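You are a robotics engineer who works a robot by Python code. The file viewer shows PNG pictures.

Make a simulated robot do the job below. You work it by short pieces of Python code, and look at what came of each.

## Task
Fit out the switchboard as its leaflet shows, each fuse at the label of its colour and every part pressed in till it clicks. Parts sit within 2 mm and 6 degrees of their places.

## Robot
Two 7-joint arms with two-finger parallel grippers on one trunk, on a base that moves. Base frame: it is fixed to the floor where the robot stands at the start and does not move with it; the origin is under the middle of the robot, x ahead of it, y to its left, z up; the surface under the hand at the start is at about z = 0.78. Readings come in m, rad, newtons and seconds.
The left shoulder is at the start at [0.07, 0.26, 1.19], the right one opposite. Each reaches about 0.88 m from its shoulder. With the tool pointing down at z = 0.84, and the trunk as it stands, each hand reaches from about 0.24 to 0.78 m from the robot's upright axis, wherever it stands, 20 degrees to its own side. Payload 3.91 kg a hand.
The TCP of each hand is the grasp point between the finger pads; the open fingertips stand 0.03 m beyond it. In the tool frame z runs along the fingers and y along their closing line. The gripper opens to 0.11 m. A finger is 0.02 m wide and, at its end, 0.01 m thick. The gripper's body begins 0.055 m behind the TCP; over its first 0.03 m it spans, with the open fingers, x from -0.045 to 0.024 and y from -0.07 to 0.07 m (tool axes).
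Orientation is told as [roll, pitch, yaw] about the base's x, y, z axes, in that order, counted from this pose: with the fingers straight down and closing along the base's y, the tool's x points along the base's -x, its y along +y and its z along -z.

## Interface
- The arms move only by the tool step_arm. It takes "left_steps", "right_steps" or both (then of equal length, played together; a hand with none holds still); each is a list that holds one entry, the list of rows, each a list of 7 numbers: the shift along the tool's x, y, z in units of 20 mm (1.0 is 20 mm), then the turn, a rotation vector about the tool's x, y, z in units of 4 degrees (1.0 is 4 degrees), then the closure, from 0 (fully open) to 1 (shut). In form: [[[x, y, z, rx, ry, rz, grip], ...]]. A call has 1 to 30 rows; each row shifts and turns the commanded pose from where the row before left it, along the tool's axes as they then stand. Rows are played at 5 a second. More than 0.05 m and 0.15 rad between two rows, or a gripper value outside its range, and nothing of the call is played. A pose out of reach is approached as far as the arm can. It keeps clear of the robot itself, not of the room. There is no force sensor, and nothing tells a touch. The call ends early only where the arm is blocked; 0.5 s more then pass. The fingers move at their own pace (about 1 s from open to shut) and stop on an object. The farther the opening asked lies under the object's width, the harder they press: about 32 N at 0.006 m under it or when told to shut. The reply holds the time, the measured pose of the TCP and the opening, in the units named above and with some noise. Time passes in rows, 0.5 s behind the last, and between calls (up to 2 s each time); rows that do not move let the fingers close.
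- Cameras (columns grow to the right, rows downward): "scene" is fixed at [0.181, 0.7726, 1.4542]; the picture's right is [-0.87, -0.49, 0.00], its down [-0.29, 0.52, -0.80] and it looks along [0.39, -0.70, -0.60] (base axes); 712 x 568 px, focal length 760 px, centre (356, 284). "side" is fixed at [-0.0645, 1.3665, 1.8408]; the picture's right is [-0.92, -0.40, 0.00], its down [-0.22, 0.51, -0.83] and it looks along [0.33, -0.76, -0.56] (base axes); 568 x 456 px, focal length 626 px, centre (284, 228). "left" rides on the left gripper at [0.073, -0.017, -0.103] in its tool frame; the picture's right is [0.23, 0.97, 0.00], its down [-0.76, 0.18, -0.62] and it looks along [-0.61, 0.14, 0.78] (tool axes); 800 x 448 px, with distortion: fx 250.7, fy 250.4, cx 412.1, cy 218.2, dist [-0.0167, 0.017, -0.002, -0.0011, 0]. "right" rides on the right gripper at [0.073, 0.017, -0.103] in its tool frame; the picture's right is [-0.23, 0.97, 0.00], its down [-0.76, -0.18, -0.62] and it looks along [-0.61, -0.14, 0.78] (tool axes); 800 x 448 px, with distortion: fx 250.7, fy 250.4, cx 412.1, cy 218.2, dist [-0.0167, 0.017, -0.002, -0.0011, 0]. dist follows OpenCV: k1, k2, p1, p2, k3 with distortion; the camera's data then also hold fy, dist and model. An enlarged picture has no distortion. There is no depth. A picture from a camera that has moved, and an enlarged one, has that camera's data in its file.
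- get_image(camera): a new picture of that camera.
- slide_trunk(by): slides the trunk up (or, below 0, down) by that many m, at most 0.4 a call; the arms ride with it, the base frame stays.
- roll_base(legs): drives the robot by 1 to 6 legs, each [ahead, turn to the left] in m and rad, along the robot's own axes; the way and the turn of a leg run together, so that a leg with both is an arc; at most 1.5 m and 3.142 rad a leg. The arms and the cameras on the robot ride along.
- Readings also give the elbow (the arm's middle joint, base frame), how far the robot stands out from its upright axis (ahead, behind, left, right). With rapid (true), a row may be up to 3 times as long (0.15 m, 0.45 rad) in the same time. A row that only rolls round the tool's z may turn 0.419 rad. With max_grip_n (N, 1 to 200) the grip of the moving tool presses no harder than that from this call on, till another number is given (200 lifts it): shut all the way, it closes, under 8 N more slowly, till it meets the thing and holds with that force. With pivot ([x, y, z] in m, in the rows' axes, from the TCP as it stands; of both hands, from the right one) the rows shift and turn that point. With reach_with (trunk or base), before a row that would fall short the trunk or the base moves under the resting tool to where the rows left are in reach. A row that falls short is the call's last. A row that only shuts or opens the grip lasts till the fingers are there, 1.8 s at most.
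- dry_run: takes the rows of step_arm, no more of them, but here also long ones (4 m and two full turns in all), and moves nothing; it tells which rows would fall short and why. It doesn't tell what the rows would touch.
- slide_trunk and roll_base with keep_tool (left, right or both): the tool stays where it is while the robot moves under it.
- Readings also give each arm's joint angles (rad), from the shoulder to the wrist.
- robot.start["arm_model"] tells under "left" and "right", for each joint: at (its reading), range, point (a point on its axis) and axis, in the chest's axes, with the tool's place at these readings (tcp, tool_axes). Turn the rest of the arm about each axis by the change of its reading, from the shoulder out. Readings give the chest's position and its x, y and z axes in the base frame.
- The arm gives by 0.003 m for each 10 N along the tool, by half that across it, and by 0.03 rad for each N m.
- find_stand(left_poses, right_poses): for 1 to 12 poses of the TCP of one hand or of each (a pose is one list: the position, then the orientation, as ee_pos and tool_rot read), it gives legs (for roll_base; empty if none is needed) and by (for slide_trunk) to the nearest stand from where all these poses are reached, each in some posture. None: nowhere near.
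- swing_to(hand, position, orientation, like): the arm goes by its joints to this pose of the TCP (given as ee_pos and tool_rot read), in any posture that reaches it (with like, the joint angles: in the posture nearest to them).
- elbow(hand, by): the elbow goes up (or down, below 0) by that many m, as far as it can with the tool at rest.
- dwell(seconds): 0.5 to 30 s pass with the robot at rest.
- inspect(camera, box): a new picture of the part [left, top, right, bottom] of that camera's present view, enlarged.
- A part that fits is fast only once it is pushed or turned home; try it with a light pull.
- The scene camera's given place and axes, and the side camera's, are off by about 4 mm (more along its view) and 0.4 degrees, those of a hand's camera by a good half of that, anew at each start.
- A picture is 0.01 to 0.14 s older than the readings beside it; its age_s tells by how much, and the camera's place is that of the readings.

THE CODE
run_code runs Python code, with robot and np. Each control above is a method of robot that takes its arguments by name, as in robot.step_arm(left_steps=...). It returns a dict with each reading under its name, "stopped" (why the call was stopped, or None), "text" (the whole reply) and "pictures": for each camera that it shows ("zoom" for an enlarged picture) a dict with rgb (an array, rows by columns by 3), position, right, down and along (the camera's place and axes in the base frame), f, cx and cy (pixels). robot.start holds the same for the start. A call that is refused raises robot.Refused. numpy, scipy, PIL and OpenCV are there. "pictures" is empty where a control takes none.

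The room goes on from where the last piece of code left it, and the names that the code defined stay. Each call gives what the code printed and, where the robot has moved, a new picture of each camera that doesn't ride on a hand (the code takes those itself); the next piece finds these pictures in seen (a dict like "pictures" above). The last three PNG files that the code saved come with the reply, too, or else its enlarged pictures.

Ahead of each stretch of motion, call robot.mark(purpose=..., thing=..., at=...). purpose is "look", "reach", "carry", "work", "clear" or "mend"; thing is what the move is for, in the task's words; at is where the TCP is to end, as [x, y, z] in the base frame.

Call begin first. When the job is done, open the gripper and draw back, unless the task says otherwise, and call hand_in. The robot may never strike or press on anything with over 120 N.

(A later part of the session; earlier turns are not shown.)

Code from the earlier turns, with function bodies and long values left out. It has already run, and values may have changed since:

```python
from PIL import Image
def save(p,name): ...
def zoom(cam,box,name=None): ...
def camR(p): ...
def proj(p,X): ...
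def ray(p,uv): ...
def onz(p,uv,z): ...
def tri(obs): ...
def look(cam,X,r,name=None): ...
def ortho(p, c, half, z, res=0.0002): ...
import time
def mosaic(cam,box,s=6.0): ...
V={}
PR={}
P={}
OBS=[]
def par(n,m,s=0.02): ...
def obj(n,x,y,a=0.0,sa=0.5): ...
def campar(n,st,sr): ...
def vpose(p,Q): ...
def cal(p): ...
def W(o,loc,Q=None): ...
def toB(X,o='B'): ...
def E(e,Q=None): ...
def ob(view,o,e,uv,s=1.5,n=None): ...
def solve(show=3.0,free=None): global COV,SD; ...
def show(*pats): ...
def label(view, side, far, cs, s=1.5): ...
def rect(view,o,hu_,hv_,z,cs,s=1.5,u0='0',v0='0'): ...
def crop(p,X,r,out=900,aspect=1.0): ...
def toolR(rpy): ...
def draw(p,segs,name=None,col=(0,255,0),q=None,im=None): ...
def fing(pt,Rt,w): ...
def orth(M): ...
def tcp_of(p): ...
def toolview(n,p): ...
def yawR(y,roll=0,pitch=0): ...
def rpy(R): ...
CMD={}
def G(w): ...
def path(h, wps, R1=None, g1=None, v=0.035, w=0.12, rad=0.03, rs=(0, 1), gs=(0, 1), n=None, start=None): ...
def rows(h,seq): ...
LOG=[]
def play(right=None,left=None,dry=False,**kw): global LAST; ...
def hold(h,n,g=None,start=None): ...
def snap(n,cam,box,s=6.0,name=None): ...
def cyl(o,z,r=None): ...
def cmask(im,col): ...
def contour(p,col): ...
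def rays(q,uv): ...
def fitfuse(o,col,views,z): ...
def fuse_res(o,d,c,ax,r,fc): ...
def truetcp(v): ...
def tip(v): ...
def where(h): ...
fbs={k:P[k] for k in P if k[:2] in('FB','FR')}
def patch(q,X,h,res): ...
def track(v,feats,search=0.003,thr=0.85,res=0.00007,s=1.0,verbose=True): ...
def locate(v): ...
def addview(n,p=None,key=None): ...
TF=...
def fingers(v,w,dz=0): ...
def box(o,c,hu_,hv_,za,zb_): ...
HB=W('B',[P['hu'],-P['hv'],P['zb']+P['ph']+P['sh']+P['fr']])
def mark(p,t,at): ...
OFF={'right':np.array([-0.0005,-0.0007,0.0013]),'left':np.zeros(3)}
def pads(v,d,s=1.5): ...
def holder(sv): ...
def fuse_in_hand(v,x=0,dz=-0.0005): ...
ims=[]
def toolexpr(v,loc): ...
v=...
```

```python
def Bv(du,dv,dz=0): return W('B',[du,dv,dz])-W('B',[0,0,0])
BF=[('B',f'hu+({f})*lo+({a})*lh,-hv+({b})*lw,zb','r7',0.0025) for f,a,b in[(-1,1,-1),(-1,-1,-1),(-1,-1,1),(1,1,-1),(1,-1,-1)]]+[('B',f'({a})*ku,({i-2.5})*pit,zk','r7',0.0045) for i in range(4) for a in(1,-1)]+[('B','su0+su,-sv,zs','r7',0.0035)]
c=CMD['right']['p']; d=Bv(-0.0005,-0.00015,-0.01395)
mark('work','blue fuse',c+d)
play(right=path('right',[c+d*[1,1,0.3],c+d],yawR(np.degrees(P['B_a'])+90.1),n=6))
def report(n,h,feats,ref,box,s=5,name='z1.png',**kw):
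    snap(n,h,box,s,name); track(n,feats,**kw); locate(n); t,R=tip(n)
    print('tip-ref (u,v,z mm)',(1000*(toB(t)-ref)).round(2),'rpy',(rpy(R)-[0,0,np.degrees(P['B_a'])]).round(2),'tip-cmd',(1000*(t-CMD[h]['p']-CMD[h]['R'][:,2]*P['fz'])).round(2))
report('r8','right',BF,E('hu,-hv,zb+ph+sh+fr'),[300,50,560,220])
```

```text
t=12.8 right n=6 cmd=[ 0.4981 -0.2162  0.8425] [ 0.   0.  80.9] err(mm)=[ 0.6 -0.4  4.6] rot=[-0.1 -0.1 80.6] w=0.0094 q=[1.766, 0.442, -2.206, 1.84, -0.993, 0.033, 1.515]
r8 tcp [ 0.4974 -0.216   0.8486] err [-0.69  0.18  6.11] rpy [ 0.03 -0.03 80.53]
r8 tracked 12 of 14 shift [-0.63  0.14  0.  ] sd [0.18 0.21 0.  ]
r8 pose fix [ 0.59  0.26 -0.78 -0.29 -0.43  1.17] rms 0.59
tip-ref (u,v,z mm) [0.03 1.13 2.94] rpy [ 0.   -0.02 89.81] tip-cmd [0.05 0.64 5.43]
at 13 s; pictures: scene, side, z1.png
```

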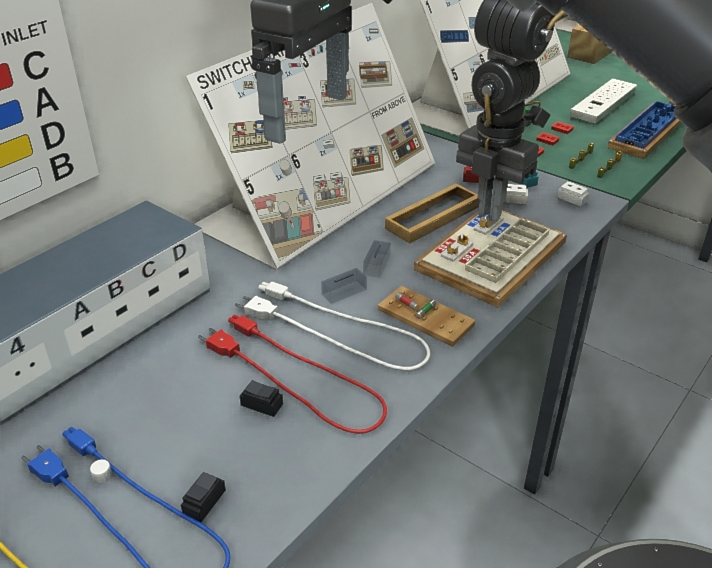

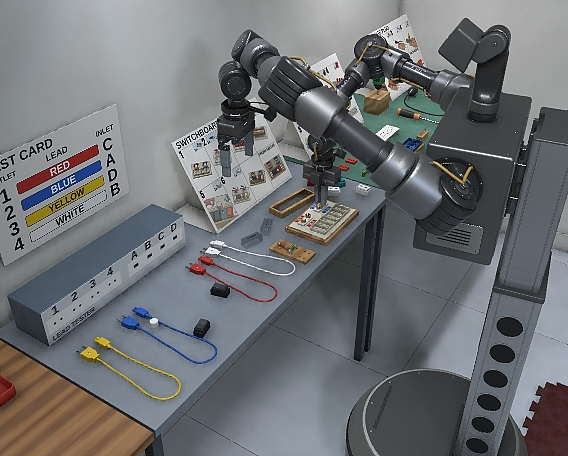

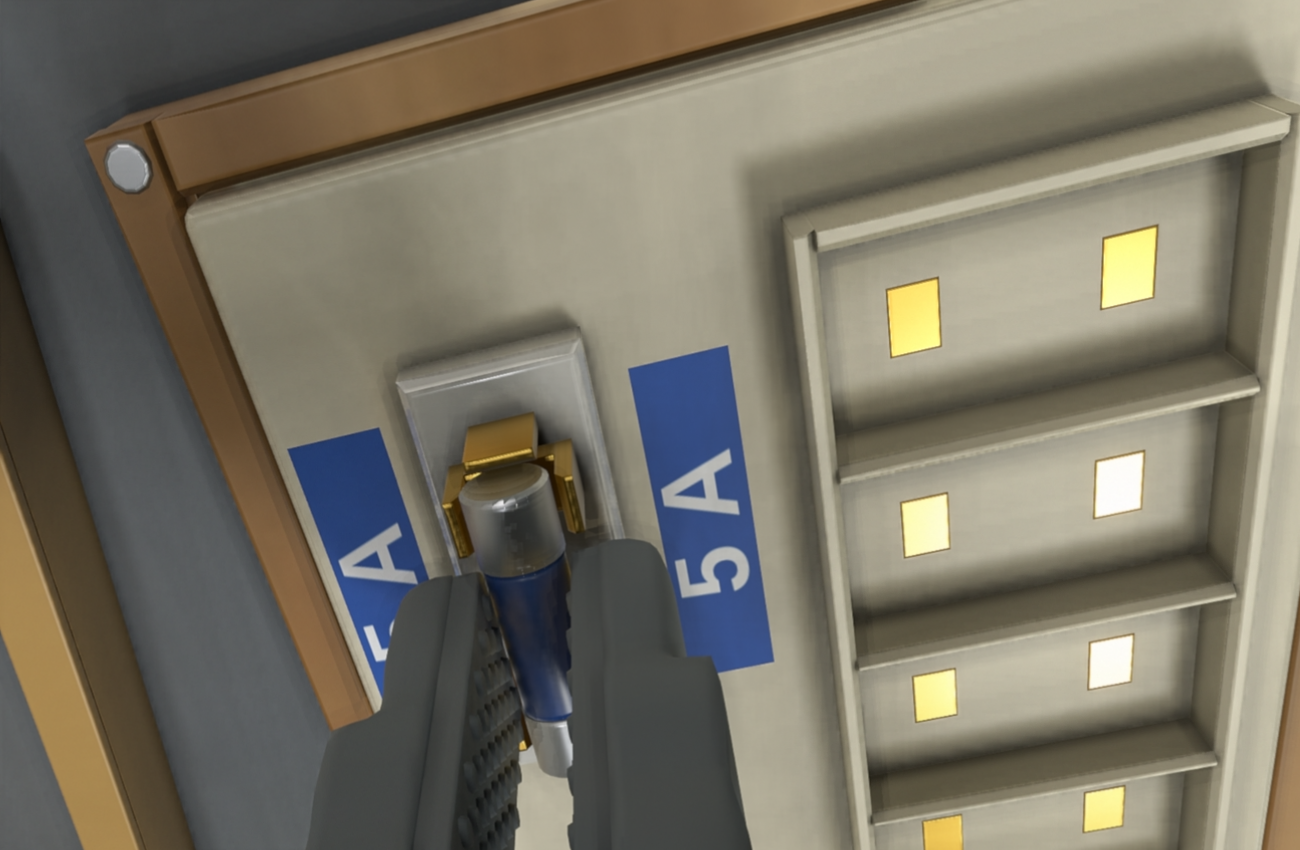

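```python
snap('s8','scene',[440,180,555,270],6); c=crop('s8',HB+[0,0.006,0.003],0.02,900); im=np.clip(c['rgb']*1.5,0,255).astype(np.uint8)
Image.fromarray(np.hstack([im,draw(c,fingers('r8',0.0094)+holder(-1),im=im.copy())])).save('z1.png')
print(1000*(tip('r7')[0]-LOG[-2][1]['p']-LOG[-2][1]['R'][:,2]*P['fz']))
```

```text
[ 0.0881 -0.1919  1.4029]
at 13 s; pictures: z1.png
```

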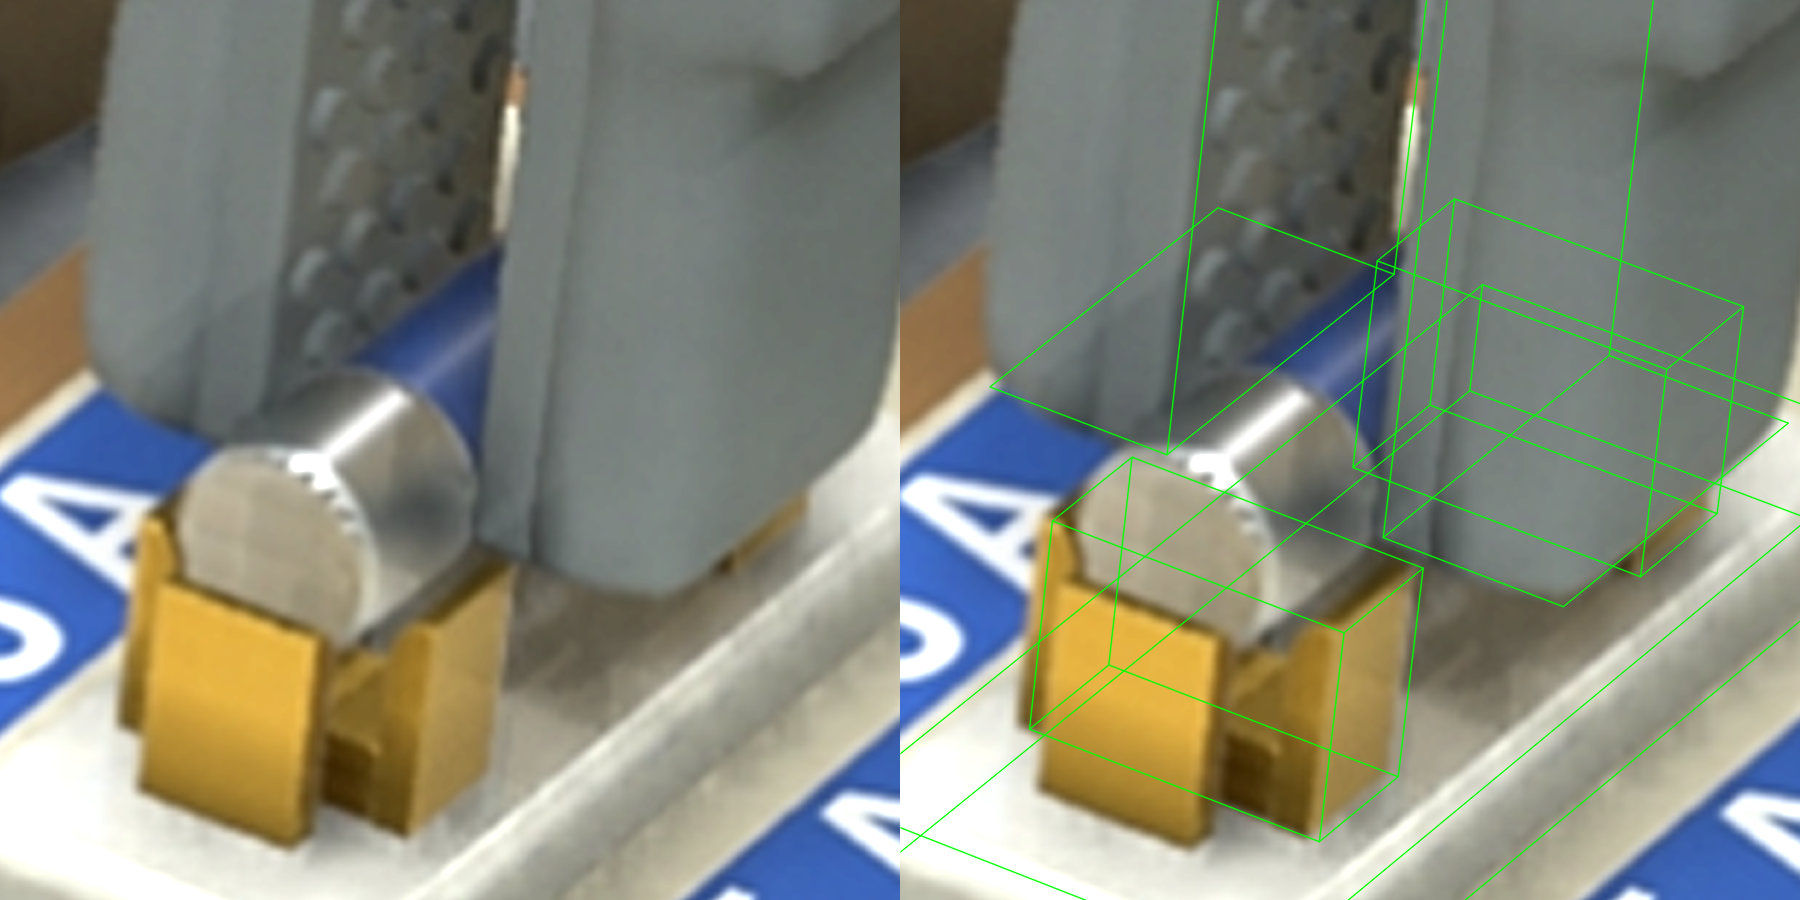

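```python
c=CMD['right']['p']; d=Bv(0.0002,-0.0009,0.0043)
mark('mend','blue fuse',c+d)
play(right=path('right',[c+d*[0,0,0.8],c+d],n=3))
report('r9','right',BF,E('hu,-hv,zb+ph+sh+fr'),[300,50,560,220],name=None)
```

```text
t=13.5 right n=3 cmd=[ 0.4982 -0.2171  0.8468] [ 0.   0.  80.9] err(mm)=[0.4 0.  0.4] rot=[ 0.  -0.1 80.6] w=0.0094 q=[1.768, 0.443, -2.204, 1.845, -0.995, 0.033, 1.517]
r9 tcp [ 0.4973 -0.2165  0.8487] err [-0.91  0.66  1.9 ] rpy [ 0.12 -0.05 80.53]
r9 tracked 12 of 14 shift [-0.82 -0.2   0.  ] sd [0.2  0.18 0.  ]
r9 pose fix [ 0.78  0.55 -0.72 -0.32 -0.52  0.09] rms 0.85
tip-ref (u,v,z mm) [0.04 0.98 3.1 ] rpy [ 0.09 -0.03 89.75] tip-cmd [-0.01  1.42  1.29]
at 13 s; pictures: scene, side, 149_zoom.png, 150_zoom.png, 151_zoom.png
```

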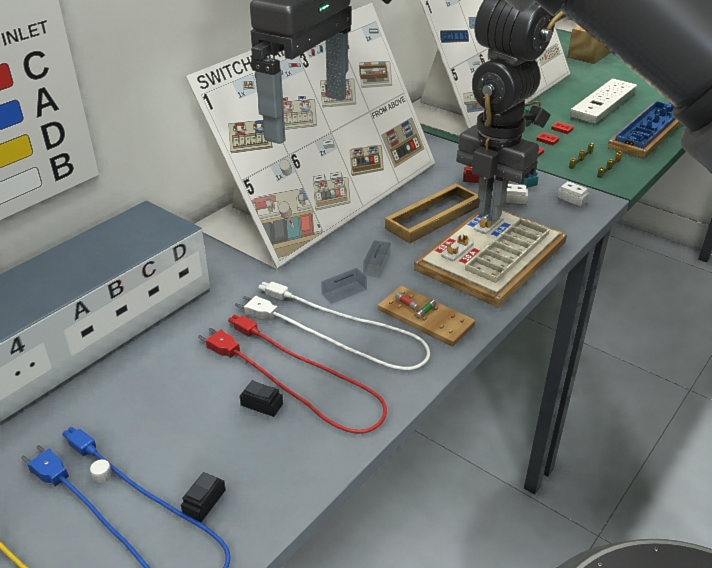

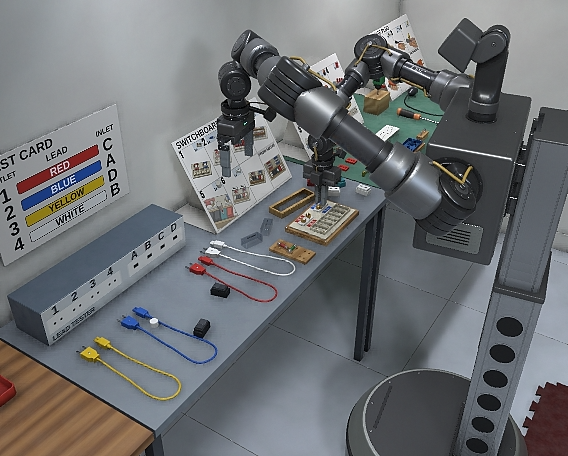

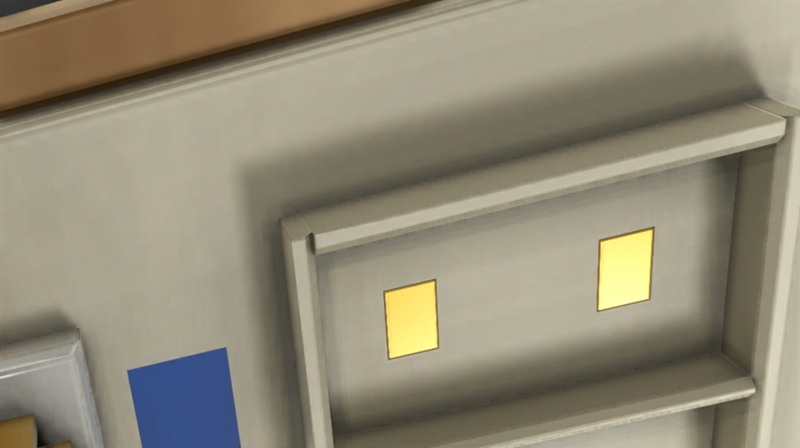

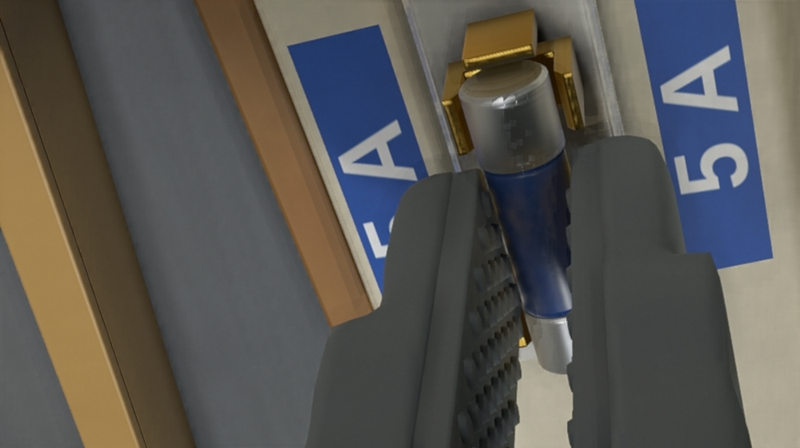

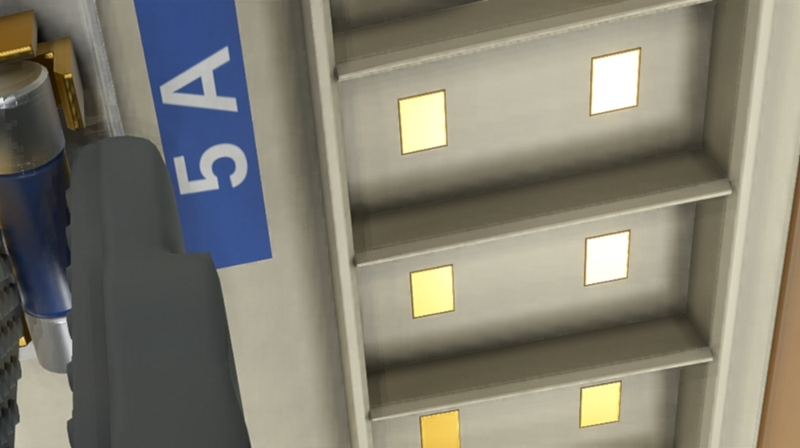

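```python
print(LAST['text'])
play(right=hold('right',2))
report('r10','right',BF,E('hu,-hv,zb+ph+sh+fr'),[300,50,560,220],name=None); save(crop('r10',HB,0.025,500),'z1.png')
```

```text
clock: 13.5
left_ee_pos: [0.5915, 0.1447, 1.136]
left_tool_rot: [0.0, 0.0, -0.001]
left_grip_width: 0.1099
left_joint angles: [2.161, 0.15, -2.018, 1.234, -1.463, 0.66, 2.557]
left_elbow: [0.3914, 0.2856, 1.3869]
right_ee_pos: [0.4986, -0.2171, 0.8472]
right_tool_rot: [0.0, -0.002, 1.407]
right_grip_width: 0.0094
right_joint angles: [1.768, 0.443, -2.204, 1.845, -0.995, 0.033, 1.517]
right_elbow: [0.421, -0.3998, 1.2381]
right joints allow a turn about the tool's z of: [1.571, -4.538]
trunk travel left (down, up): [-0.7, 0.24]
robot x, y, heading: [0.0008, 0.0011, -0.002]
stands out: [0.646, 0.284, 0.37, 0.476]
chest position: [0.0002, -0.0, 1.1877]
chest axes: [[1.0, 0.0001, -0.0002], [-0.0001, 1.0, -0.0002], [0.0002, 0.0002, 1.0]]
t=13.9 right n=2 cmd=[ 0.4982 -0.2171  0.8468] [ 0.   0.  80.9] err(mm)=[0.4 0.  0.4] rot=[ 0.  -0.1 80.6] w=0.0094 q=[1.766, 0.443, -2.204, 1.843, -0.995, 0.033, 1.515]
r10 tcp [ 0.4973 -0.2165  0.8487] err [-0.86  0.67  1.89] rpy [ 0.15 -0.04 80.54]
r10 tracked 12 of 14 shift [-0.77 -0.21  0.  ] sd [0.19 0.18 0.  ]
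r10 pose fix [ 0.74  0.54 -0.69 -0.3  -0.5   0.16] rms 0.83
tip-ref (u,v,z mm) [0.03 0.98 3.11] rpy [ 0.11 -0.03 89.76] tip-cmd [-0.02  1.42  1.31]
at 14 s; pictures: scene, side, z1.png
```

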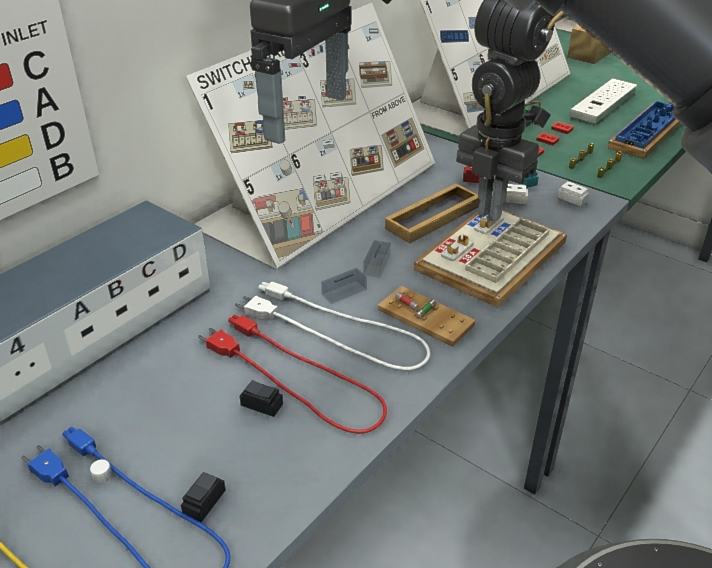

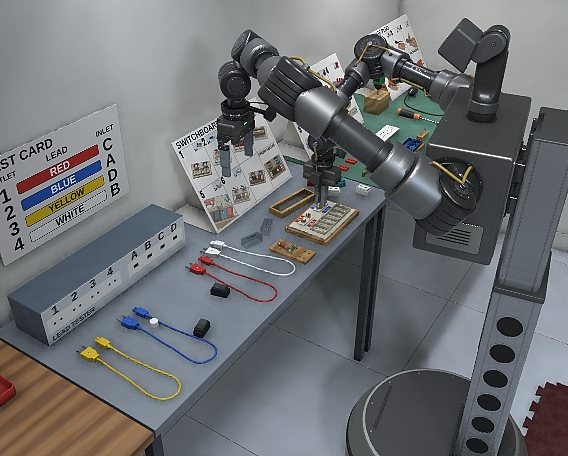

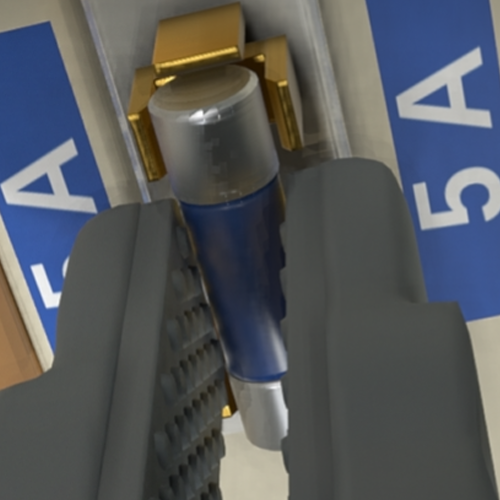

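```python
play(right=hold('right',3),max_grip_n=2)
report('r11','right',BF,E('hu,-hv,zb+ph+sh+fr'),[300,50,560,220],name=None); save(crop('r11',HB,0.025,500),'z1.png')
```

```text
t=14.6 right n=3 cmd=[ 0.4982 -0.2171  0.8468] [ 0.   0.  80.9] err(mm)=[0.4 0.  0.4] rot=[ 0.  -0.1 80.6] w=0.0094 q=[1.766, 0.443, -2.204, 1.843, -0.995, 0.033, 1.515]
r11 tcp [ 0.4973 -0.2165  0.8487] err [-0.87  0.67  1.89] rpy [ 0.15 -0.05 80.54]
r11 tracked 12 of 14 shift [-0.78 -0.2   0.  ] sd [0.19 0.18 0.  ]
r11 pose fix [ 0.74  0.53 -0.69 -0.31 -0.51  0.16] rms 0.84
tip-ref (u,v,z mm) [0.03 0.98 3.12] rpy [ 0.12 -0.03 89.76] tip-cmd [-0.02  1.42  1.31]
at 15 s; pictures: scene, side, z1.png
```

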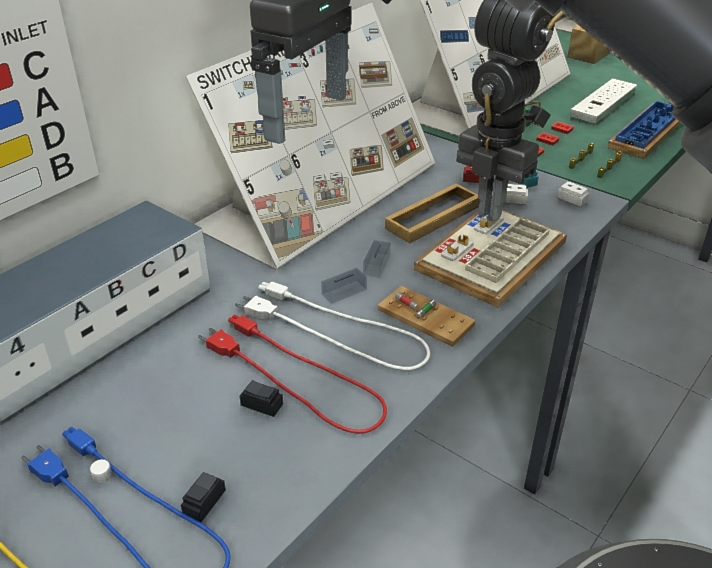

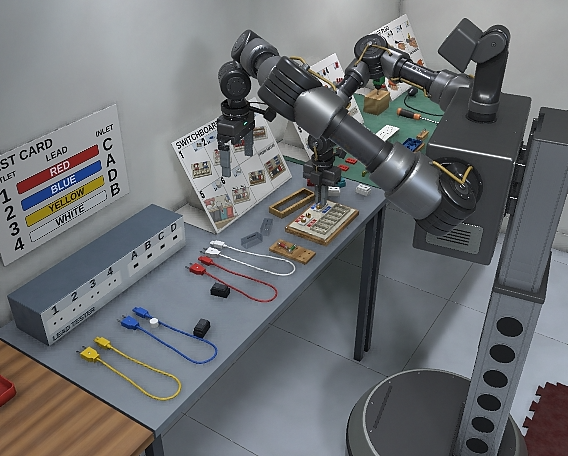

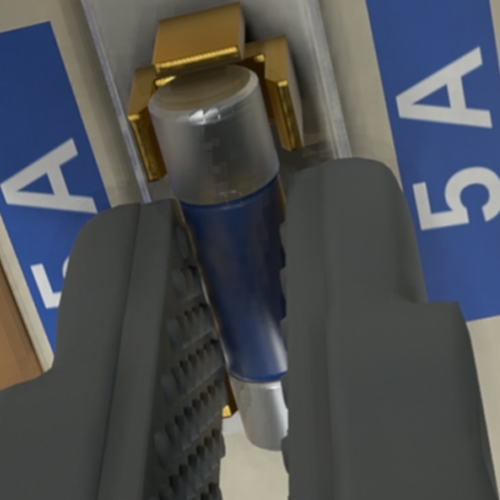

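```python
play(right=hold('right',1,g=G(0.0135))+hold('right',1,g=G(0.0135)),max_grip_n=20)
report('r12','right',BF,E('hu,-hv,zb+ph+sh+fr'),[300,50,560,220],name=None)
snap('s12','scene',[440,180,555,270],6); c=crop('s12',HB+[0,0.006,0.003],0.02,700); im=np.clip(c['rgb']*1.5,0,255).astype(np.uint8)
def fuse_at(sv,dz=0,dv=0):
    t=np.linspace(0,2*np.pi,40); r=P['fr']; z=P['zb']+P['ph']+P['sh']+r+dz
    return [W('B',np.stack([P['hu']+r*np.cos(t),np.full(40,sv*P['hv']+s+dv),z+r*np.sin(t)],1)) for s in(-0.019,-0.01,0.01,0.019)]
Image.fromarray(np.hstack([draw(crop('r12',HB,0.025,700),fuse_at(-1)),draw(c,fuse_at(-1),im=im.copy())])).save('z1.png')
```

```text
t=15.4 right n=2 cmd=[ 0.4982 -0.2171  0.8468] [ 0.   0.  80.9] err(mm)=[ 0.6 -1.5  0.9] rot=[ 0.2 -0.1 81.2] w=0.0132 q=[1.768, 0.447, -2.206, 1.845, -0.995, 0.033, 1.504]
r12 tcp [ 0.4977 -0.2184  0.8459] err [-0.52 -1.25 -0.89] rpy [ 0.21  0.01 81.06]
r12 tracked 11 of 14 shift [-0.16 -1.91  0.  ] sd [0.32 0.27 0.  ]
r12 pose fix [0.23 1.15 1.53 0.25 0.03 0.13] rms 0.14
tip-ref (u,v,z mm) [ 0.02 -0.34  2.55] rpy [ 0.21 -0.01 90.28] tip-cmd [-0.24  0.11  0.75]
at 15 s; pictures: scene, side, z1.png
```

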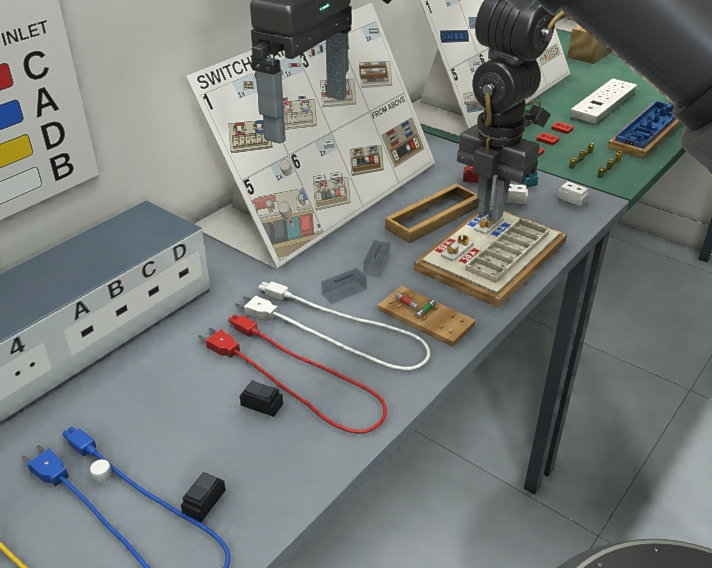

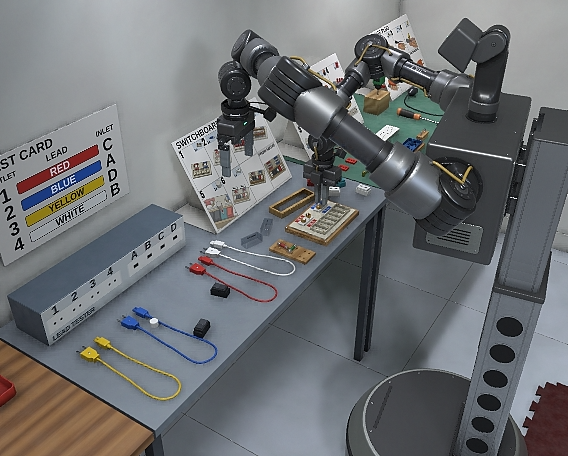

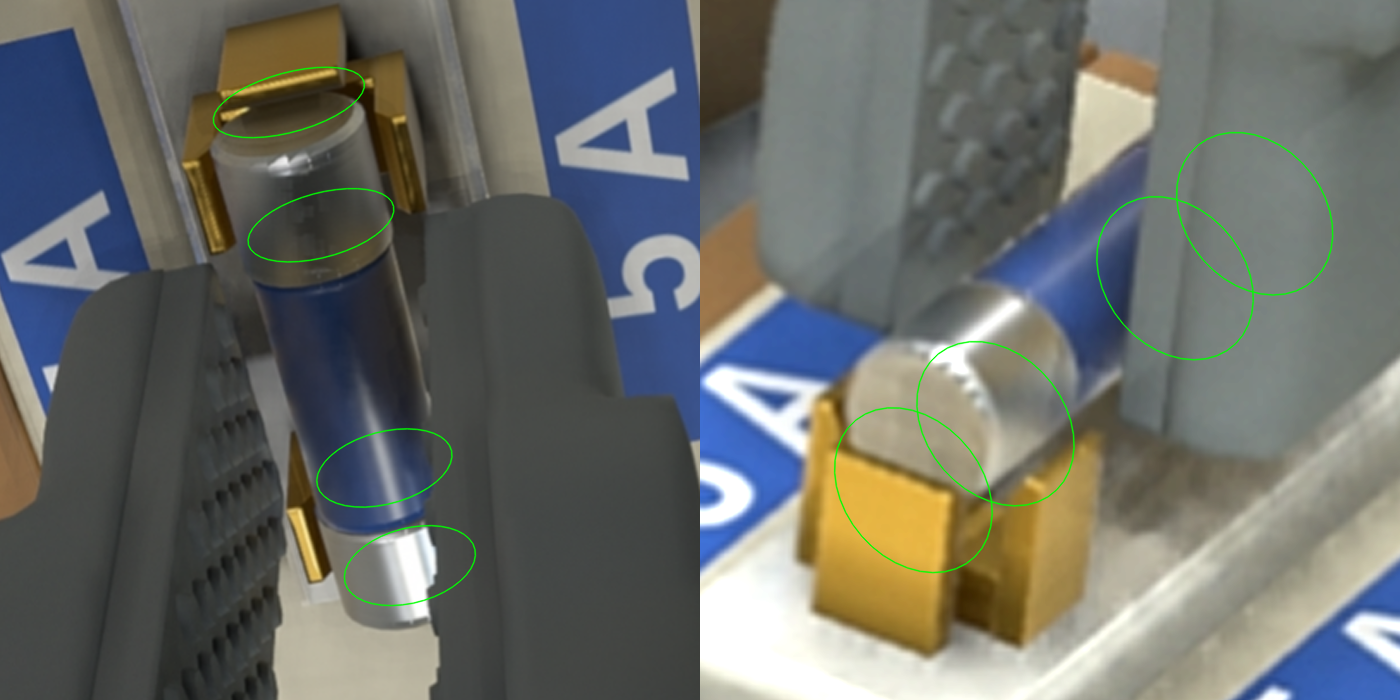

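```python
c=CMD['right']['p']; sq=path('right',[c+Bv(0,0.0003,-0.0014)],yawR(np.degrees(P['B_a'])+90),n=1); sq+=hold('right',1,g=1.0,start=sq[-1])
play(right=sq,max_grip_n=25)
report('r13','right',BF,E('hu,-hv,zb+ph+sh+fr'),[300,50,560,220],name=None)
e=toB(tip('r13')[0])-E('hu,-hv,zb+ph+sh+fr')
if e[2]<0.002 and abs(e[1])<0.0006:
    c=CMD['right']['p']; mark('work','blue fuse',c-[0,0,0.0042])
    play(right=path('right',[c-[0,0,0.0042+0.004]],n=5))
    report('r14','right',BF,E('hu,-hv,zb+ph+sh+fr'),[300,50,560,220],name=None)
def fusecheck(rv,sv,n):
    X=W('B',E(f'hu,{sv}*hv,zb+ph+sh+fr')); q=cal(seen['scene']|{'cam':'scene'}); uv=proj(q,X)[0]
    snap(n,'scene',[uv[0]-55,uv[1]-45,uv[0]+55,uv[1]+45],6); c=crop(n,X+[0,0.006,0.003],0.02,700); im=np.clip(c['rgb']*1.5,0,255).astype(np.uint8)
    Image.fromarray(np.hstack([draw(crop(rv,X,0.025,700),fuse_at(sv)),draw(c,fuse_at(sv),im=im.copy())])).save('z1.png')
fusecheck('r14' if 'r14' in V else 'r13',-1,'s14')
```

```text
t=16.8 right n=2 cmd=[ 0.4982 -0.2168  0.8454] [ 0.   0.  80.8] err(mm)=[-1.4 -0.4  1. ] rot=[-0.1  0.2 80.7] w=0.0091 q=[1.765, 0.442, -2.206, 1.843, -0.998, 0.028, 1.517]
r13 tcp [ 0.4977 -0.2176  0.846 ] err [-0.5  -0.75  0.61] rpy [-0.01  0.37 80.66]
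r13 tracked 12 of 14 shift [-0.08 -0.82  0.  ] sd [0.13 0.17 0.  ]
r13 pose fix [ 0.09  0.52  0.6   0.04  0.05 -0.7 ] rms 0.58
tip-ref (u,v,z mm) [ 0.03 -0.38  1.72] rpy [-0.01  0.37 89.83] tip-cmd [-0.29 -0.23  1.32]
t=18.3 right n=5 cmd=[ 0.4982 -0.2168  0.8372] [ 0.   0.  80.8] err(mm)=[-0.6 -1.7  5.8] rot=[-0.1 -0.2 80.6] w=0.0091 q=[1.752, 0.445, -2.204, 1.834, -0.991, 0.021, 1.508]
r14 tcp [ 0.4974 -0.2176  0.8425] err [-0.84 -0.72  5.3 ] rpy [-0.14 -0.06 80.67]
r14 tracked 12 of 14 shift [-0.38 -0.68  0.  ] sd [0.08 0.1  0.  ]
r14 pose fix [ 0.38  0.56  0.2  -0.15 -0.04 -0.84] rms 0.64
tip-ref (u,v,z mm) [ 0.04 -0.1  -2.18] rpy [-0.15 -0.06 89.83] tip-cmd [-0.23  0.05  5.61]
at 18 s; pictures: scene, side, z1.png
```

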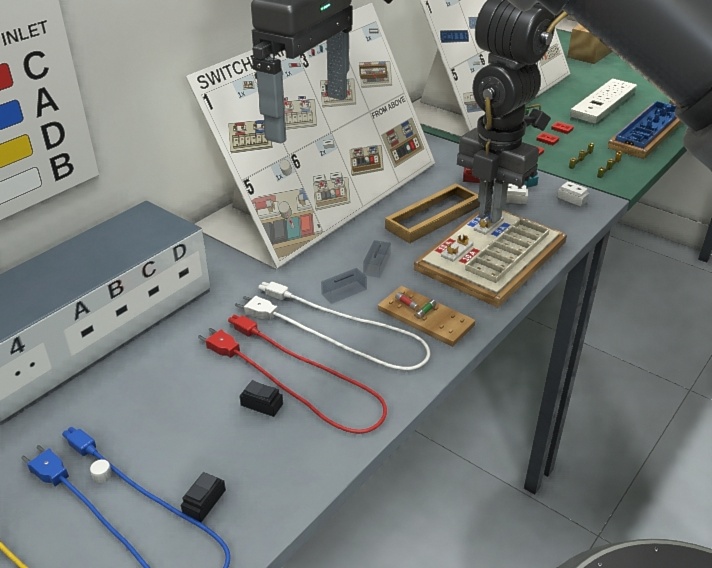

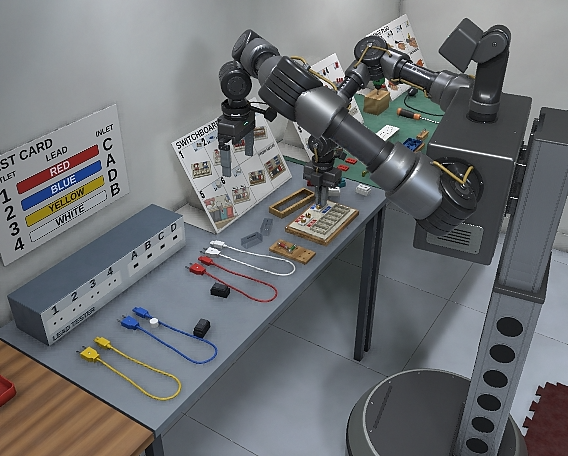

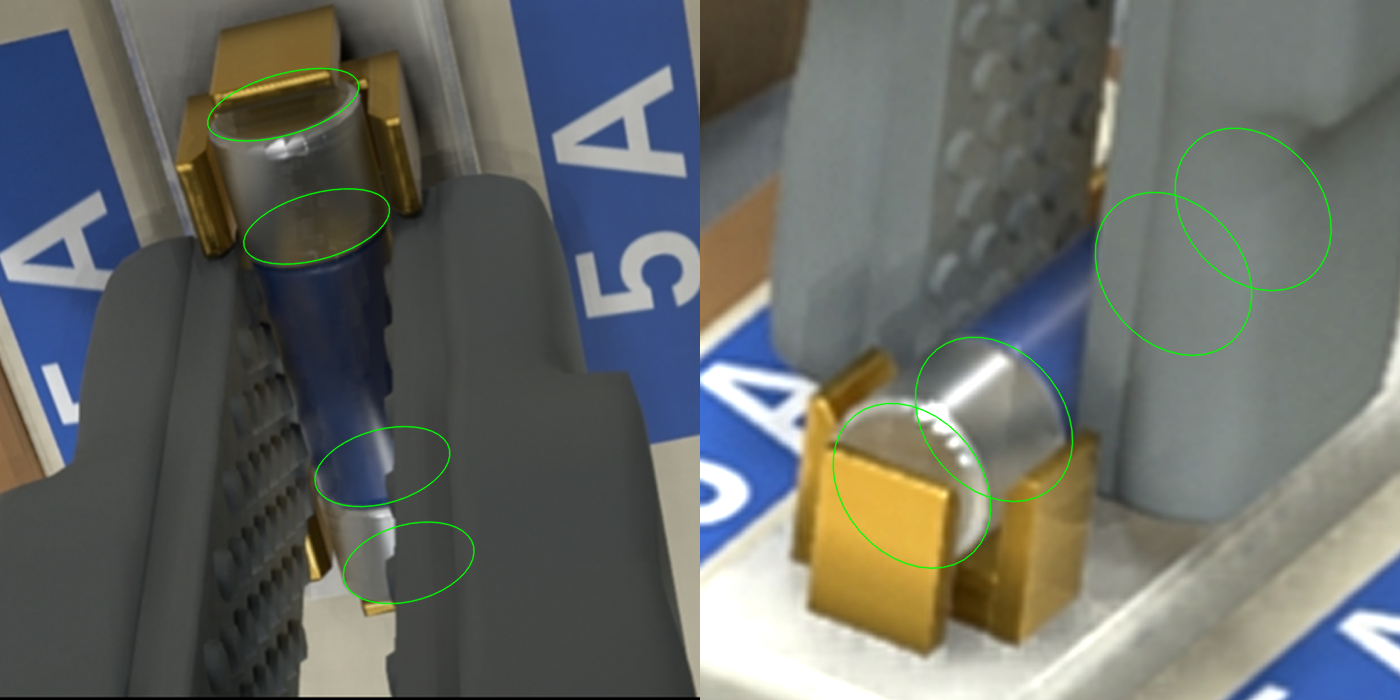

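```python
c=CMD['right']['p']; play(right=path('right',[c+[0,0,0.0061]],n=3))
report('r15','right',BF,E('hu,-hv,zb+ph+sh+fr'),[300,50,560,220],name=None); fusecheck('r15',-1,'s15')
```

```text
t=19.4 right n=3 cmd=[ 0.4982 -0.2168  0.8433] [ 0.   0.  80.8] err(mm)=[-0.1 -1.  -1.6] rot=[-0.1 -0.1 80.7] w=0.0091 q=[1.756, 0.447, -2.203, 1.843, -0.997, 0.019, 1.511]
r15 tcp [ 0.4969 -0.2177  0.8434] err [-1.38 -0.82  0.04] rpy [-0.06 -0.03 80.72]
r15 tracked 12 of 14 shift [-0.83 -0.55  0.  ] sd [0.14 0.11 0.  ]
r15 pose fix [ 0.86  0.59 -0.23  0.01  0.17 -2.07] rms 0.72
tip-ref (u,v,z mm) [-0.05 -0.2  -1.78] rpy [-0.05 -0.03 89.82] tip-cmd [-0.34 -0.03 -0.09]
at 19 s; pictures: scene, side, z1.png
```

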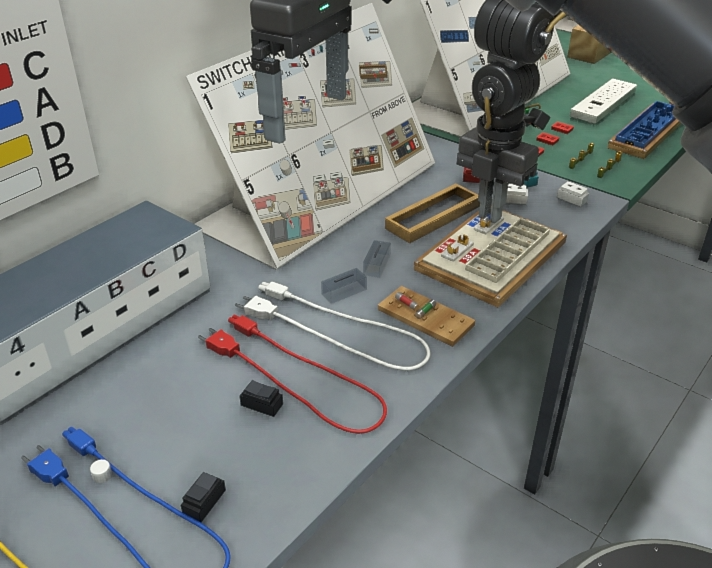

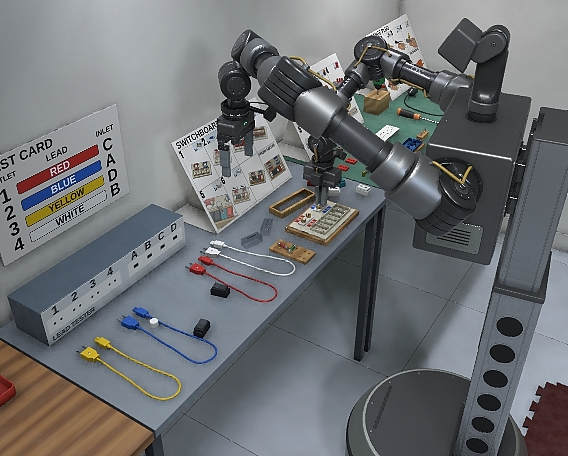

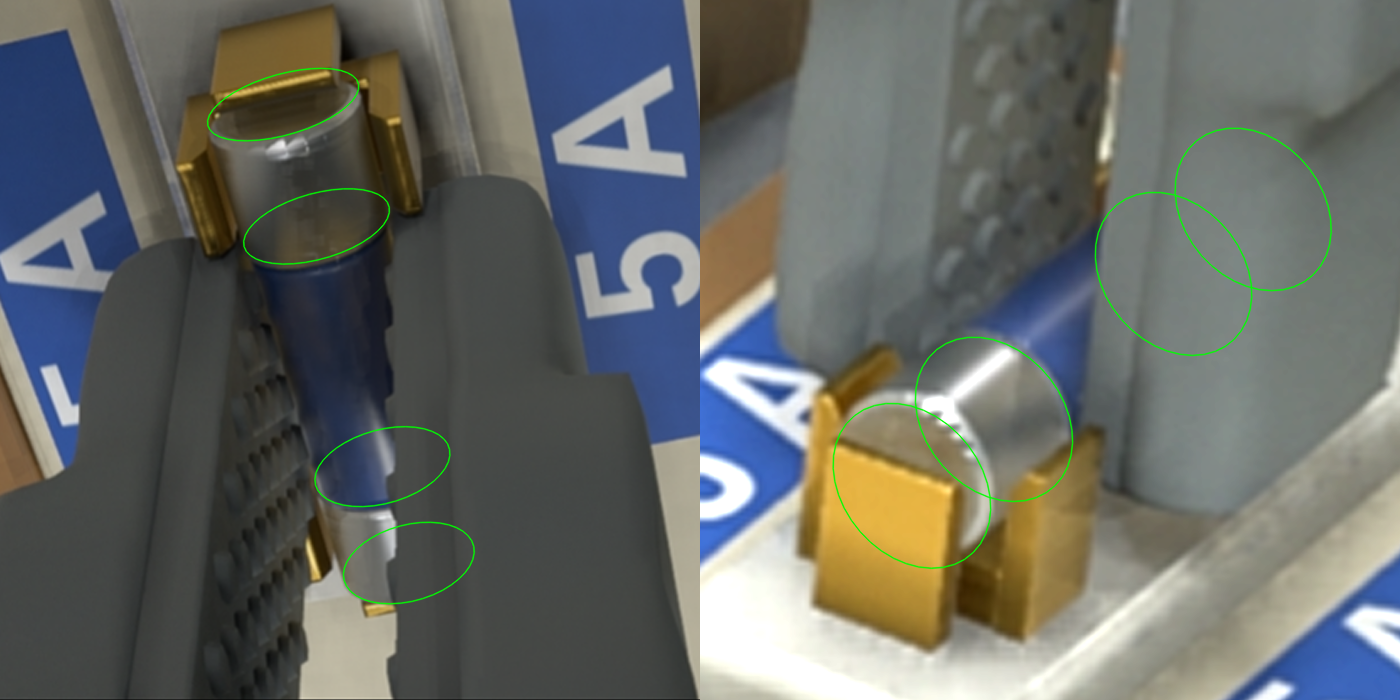

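```python
zc=P['z0']+P['Th']+P['fr']; P.update(FR_x=0.528,FR_y=0.0153,FR_a=np.radians(-108.2)); xr=fitfuse('FR','red',['r1'],zc); xr=fitfuse('FR','red',['r6'],zc)
OFF['right']=np.array([-0.0003,-0.0002,0.0011])
c=CMD['right']['p']; mark('clear','blue fuse',c+[0,0,0.03])
sq=path('right',[c-[0,0,0.001]],g1=G(0.016),n=1); sq+=hold('right',2,start=sq[-1]); play(right=sq)
tgt=np.array([xr[0],xr[1],zc+0.0299+0.016])-OFF['right']; c=CMD['right']['p']
mark('reach','red fuse',tgt-[0,0,0.017])
sq=path('right',[[c[0],c[1],0.878],[tgt[0],tgt[1],0.878],tgt],yawR(np.degrees(xr[2])+270),G(0.017),rad=0.03,rs=(0.1,0.88),w=0.14)
play(right=sq)
snap('r16','right',[290,40,540,230],5,'z1.png');
```

```text
FR ['r1'] [527.91  15.33   3.92   9.95] -108.47 0.057
FR ['r6'] [527.88  15.26   3.87   9.94] -108.55 0.059
t=20.3 right n=3 cmd=[ 0.4982 -0.2168  0.8423] [ 0.   0.  80.8] err(mm)=[ 0.3 -1.1 -0.5] rot=[ 0.1 -0.1 80.6] w=0.0161 q=[1.754, 0.445, -2.201, 1.838, -0.998, 0.023, 1.51]
t=24.1 right n=16 cmd=[0.5282 0.0155 0.8399] [  0.    0.  161.5] err(mm)=[-0.9  1.  -0.5] rot=[  0.2  -0.1 161.6] w=0.0173 q=[1.7, -0.162, -2.175, 1.333, -0.988, 0.265, 0.286]
r16 tcp [0.5287 0.0159 0.8411] err [0.53 0.45 1.22] rpy [  0.2   -0.06 161.56]
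at 24 s; pictures: scene, side, z1.png
```

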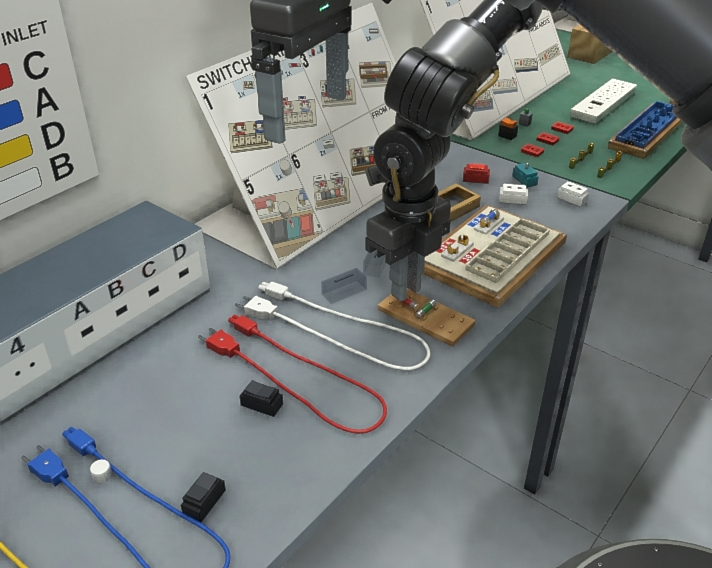

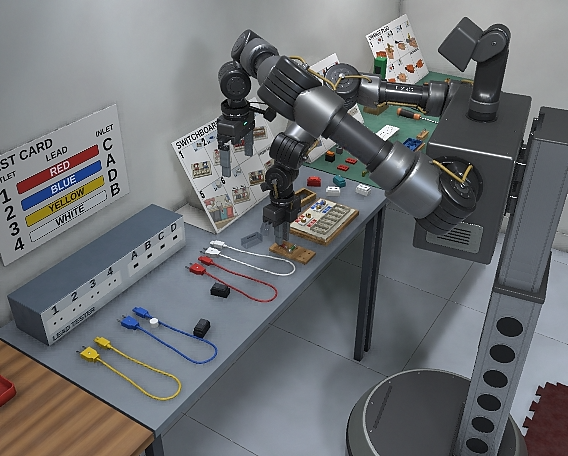

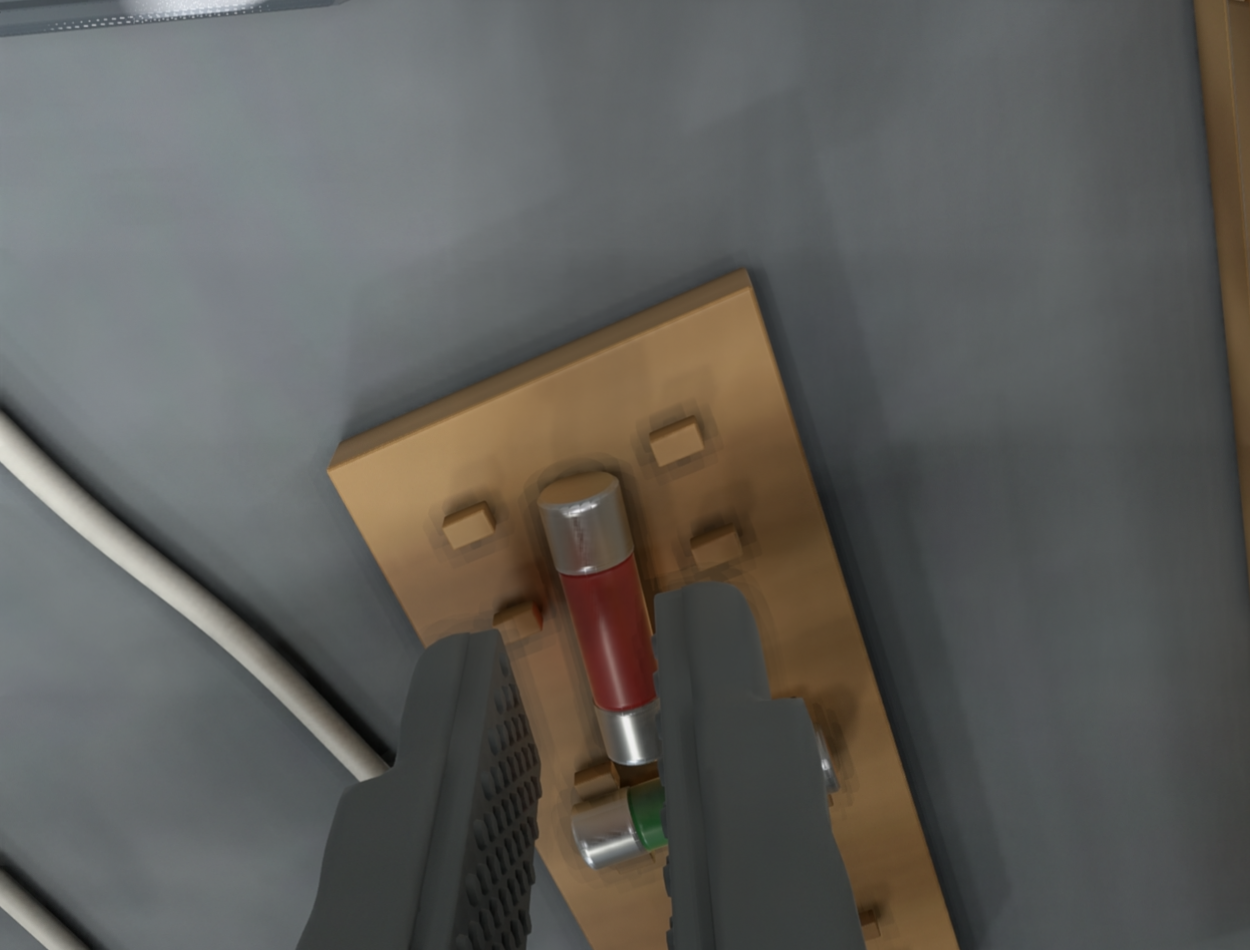

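```python
def dropview(*vs):
    for v in vs:
        OBS[:]=[o for o in OBS if V[o['v']].get('key')!=v]
        for a in 'tr':
            for i in range(3): P.pop(f'{v}_{a}{i}',None); PR.pop(f'{v}_{a}{i}',None)
dropview('r9','r10','r11','r15')
rect('r16','T','Tu','Tv','z0+Th',[(328,471),(752,286),None,None],2); rect('r16','T','Tu','Tv','z0',[(342,441),(746,267),None,None],2)
for e,uv in {'gp+gu,gv':(470,529),'gp+gu,-gv':(678,444),'gp-gu,-gv':(717,550)}.items(): ob('r16','T',e+',z0+Th+gh',uv,2)
for k,x in (('FR_x',xr[0]),('FR_y',xr[1]),('FR_a',xr[2])): PR[k]=(x,PR[k][1]); P[k]=x
t=time.time(); solve(4); print(time.time()-t); show('z.','right_.*','f[owz]','ro.','B_.','T_.','r16_t.')
zc=P['z0']+P['Th']+P['fr']
for v in('r1','r6','r16'): xr=fitfuse('FR','red',[v],zc)
print('end cap ->',onz(cal('r16'),(578,489),zc)-0.019*np.array([-np.sin(xr[2]),np.cos(xr[2]),0]))
t,R=tip('r16'); print('tip',t,rpy(R),'in tool',1000*(np.r_[xr[:2],zc]-t)@R,'tip-cmd',1000*(t-CMD['right']['p']-CMD['right']['R'][:,2]*P['fz']))
P.update(FR_x=xr[0],FR_y=xr[1],FR_a=xr[2])
draw(crop('r16',W('FR',[0,0,zc]),0.025,700),cyl('FR',zc),'z1.png');
```

```text
{'left0': 1.7, 'r1': 2.1, 'r12': 0.2, 'r13': 0.3, 'r14': 0.4, 'r16': 1.6, 'r1_t': 1.3, 'r2': 4.3, 'r3': 1.8, 'r3_t': 1.6, 'r4': 0.3, 'r4_t': 1.2, 'r5': 0.6, 'r6': 0.4, 'r7': 2.0, 'r7_t': 0.8, 'r8': 0.5, 'r_h': 5.9, 'rfA_t': 1.5, 'rfB_t': 2.7, 'right0': 1.3, 's3c': 4.5, 's7c': 2.2, 'sc_h': 5.7, 'scene0': 2.6, 'scene0b': 2.4, 'side0': 1.3}
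  out scene0 S1 0+(1)*(mu),0+(1)*(mv),z0+mh [1136.  273.] [ 4.4 -8.6]
4.2903547286987305
right_t0=1.68(0.31); right_r0=-0.02(0.08); right_t1=0.95(0.39); right_r1=0.04(0.07); right_t2=-1.60(0.39); right_r2=-0.17(0.05); z0=780.66(0.48); B_x=444.74(0.28); B_y=-161.85(0.28); B_a=-9.23(0.06); zb=800.25(0.46); zs=796.39(0.49); zt=809.62(0.52); T_x=496.28(0.29); T_y=17.23(0.30); T_a=-9.17(0.07); fw=9.74(0.07); fz=29.90(0.29); fo=55.86(0.07); rox=-0.23(0.23); roy=-0.17(0.23); roz=-0.10(0.29); zk=800.76(0.46); zd=810.01(0.52); r16_t0=0.15(0.36); r16_t1=-0.02(0.36); r16_t2=-0.04(0.45)
FR ['r1'] [527.88  15.22   3.93   9.94] -108.46 0.056
FR ['r6'] [527.89  15.16   3.88   9.96] -108.53 0.057
FR ['r16'] [527.19  14.84   3.96   9.93] -108.86 0.059
end cap -> [0.527  0.0146 0.7949]
tip [0.5286 0.016  0.8113] [  0.1973  -0.0577 161.5623] in tool [-0.9835  1.5372 16.3488] tip-cmd [0.4631 0.574  1.28  ]
at 24 s; pictures: z1.png
```

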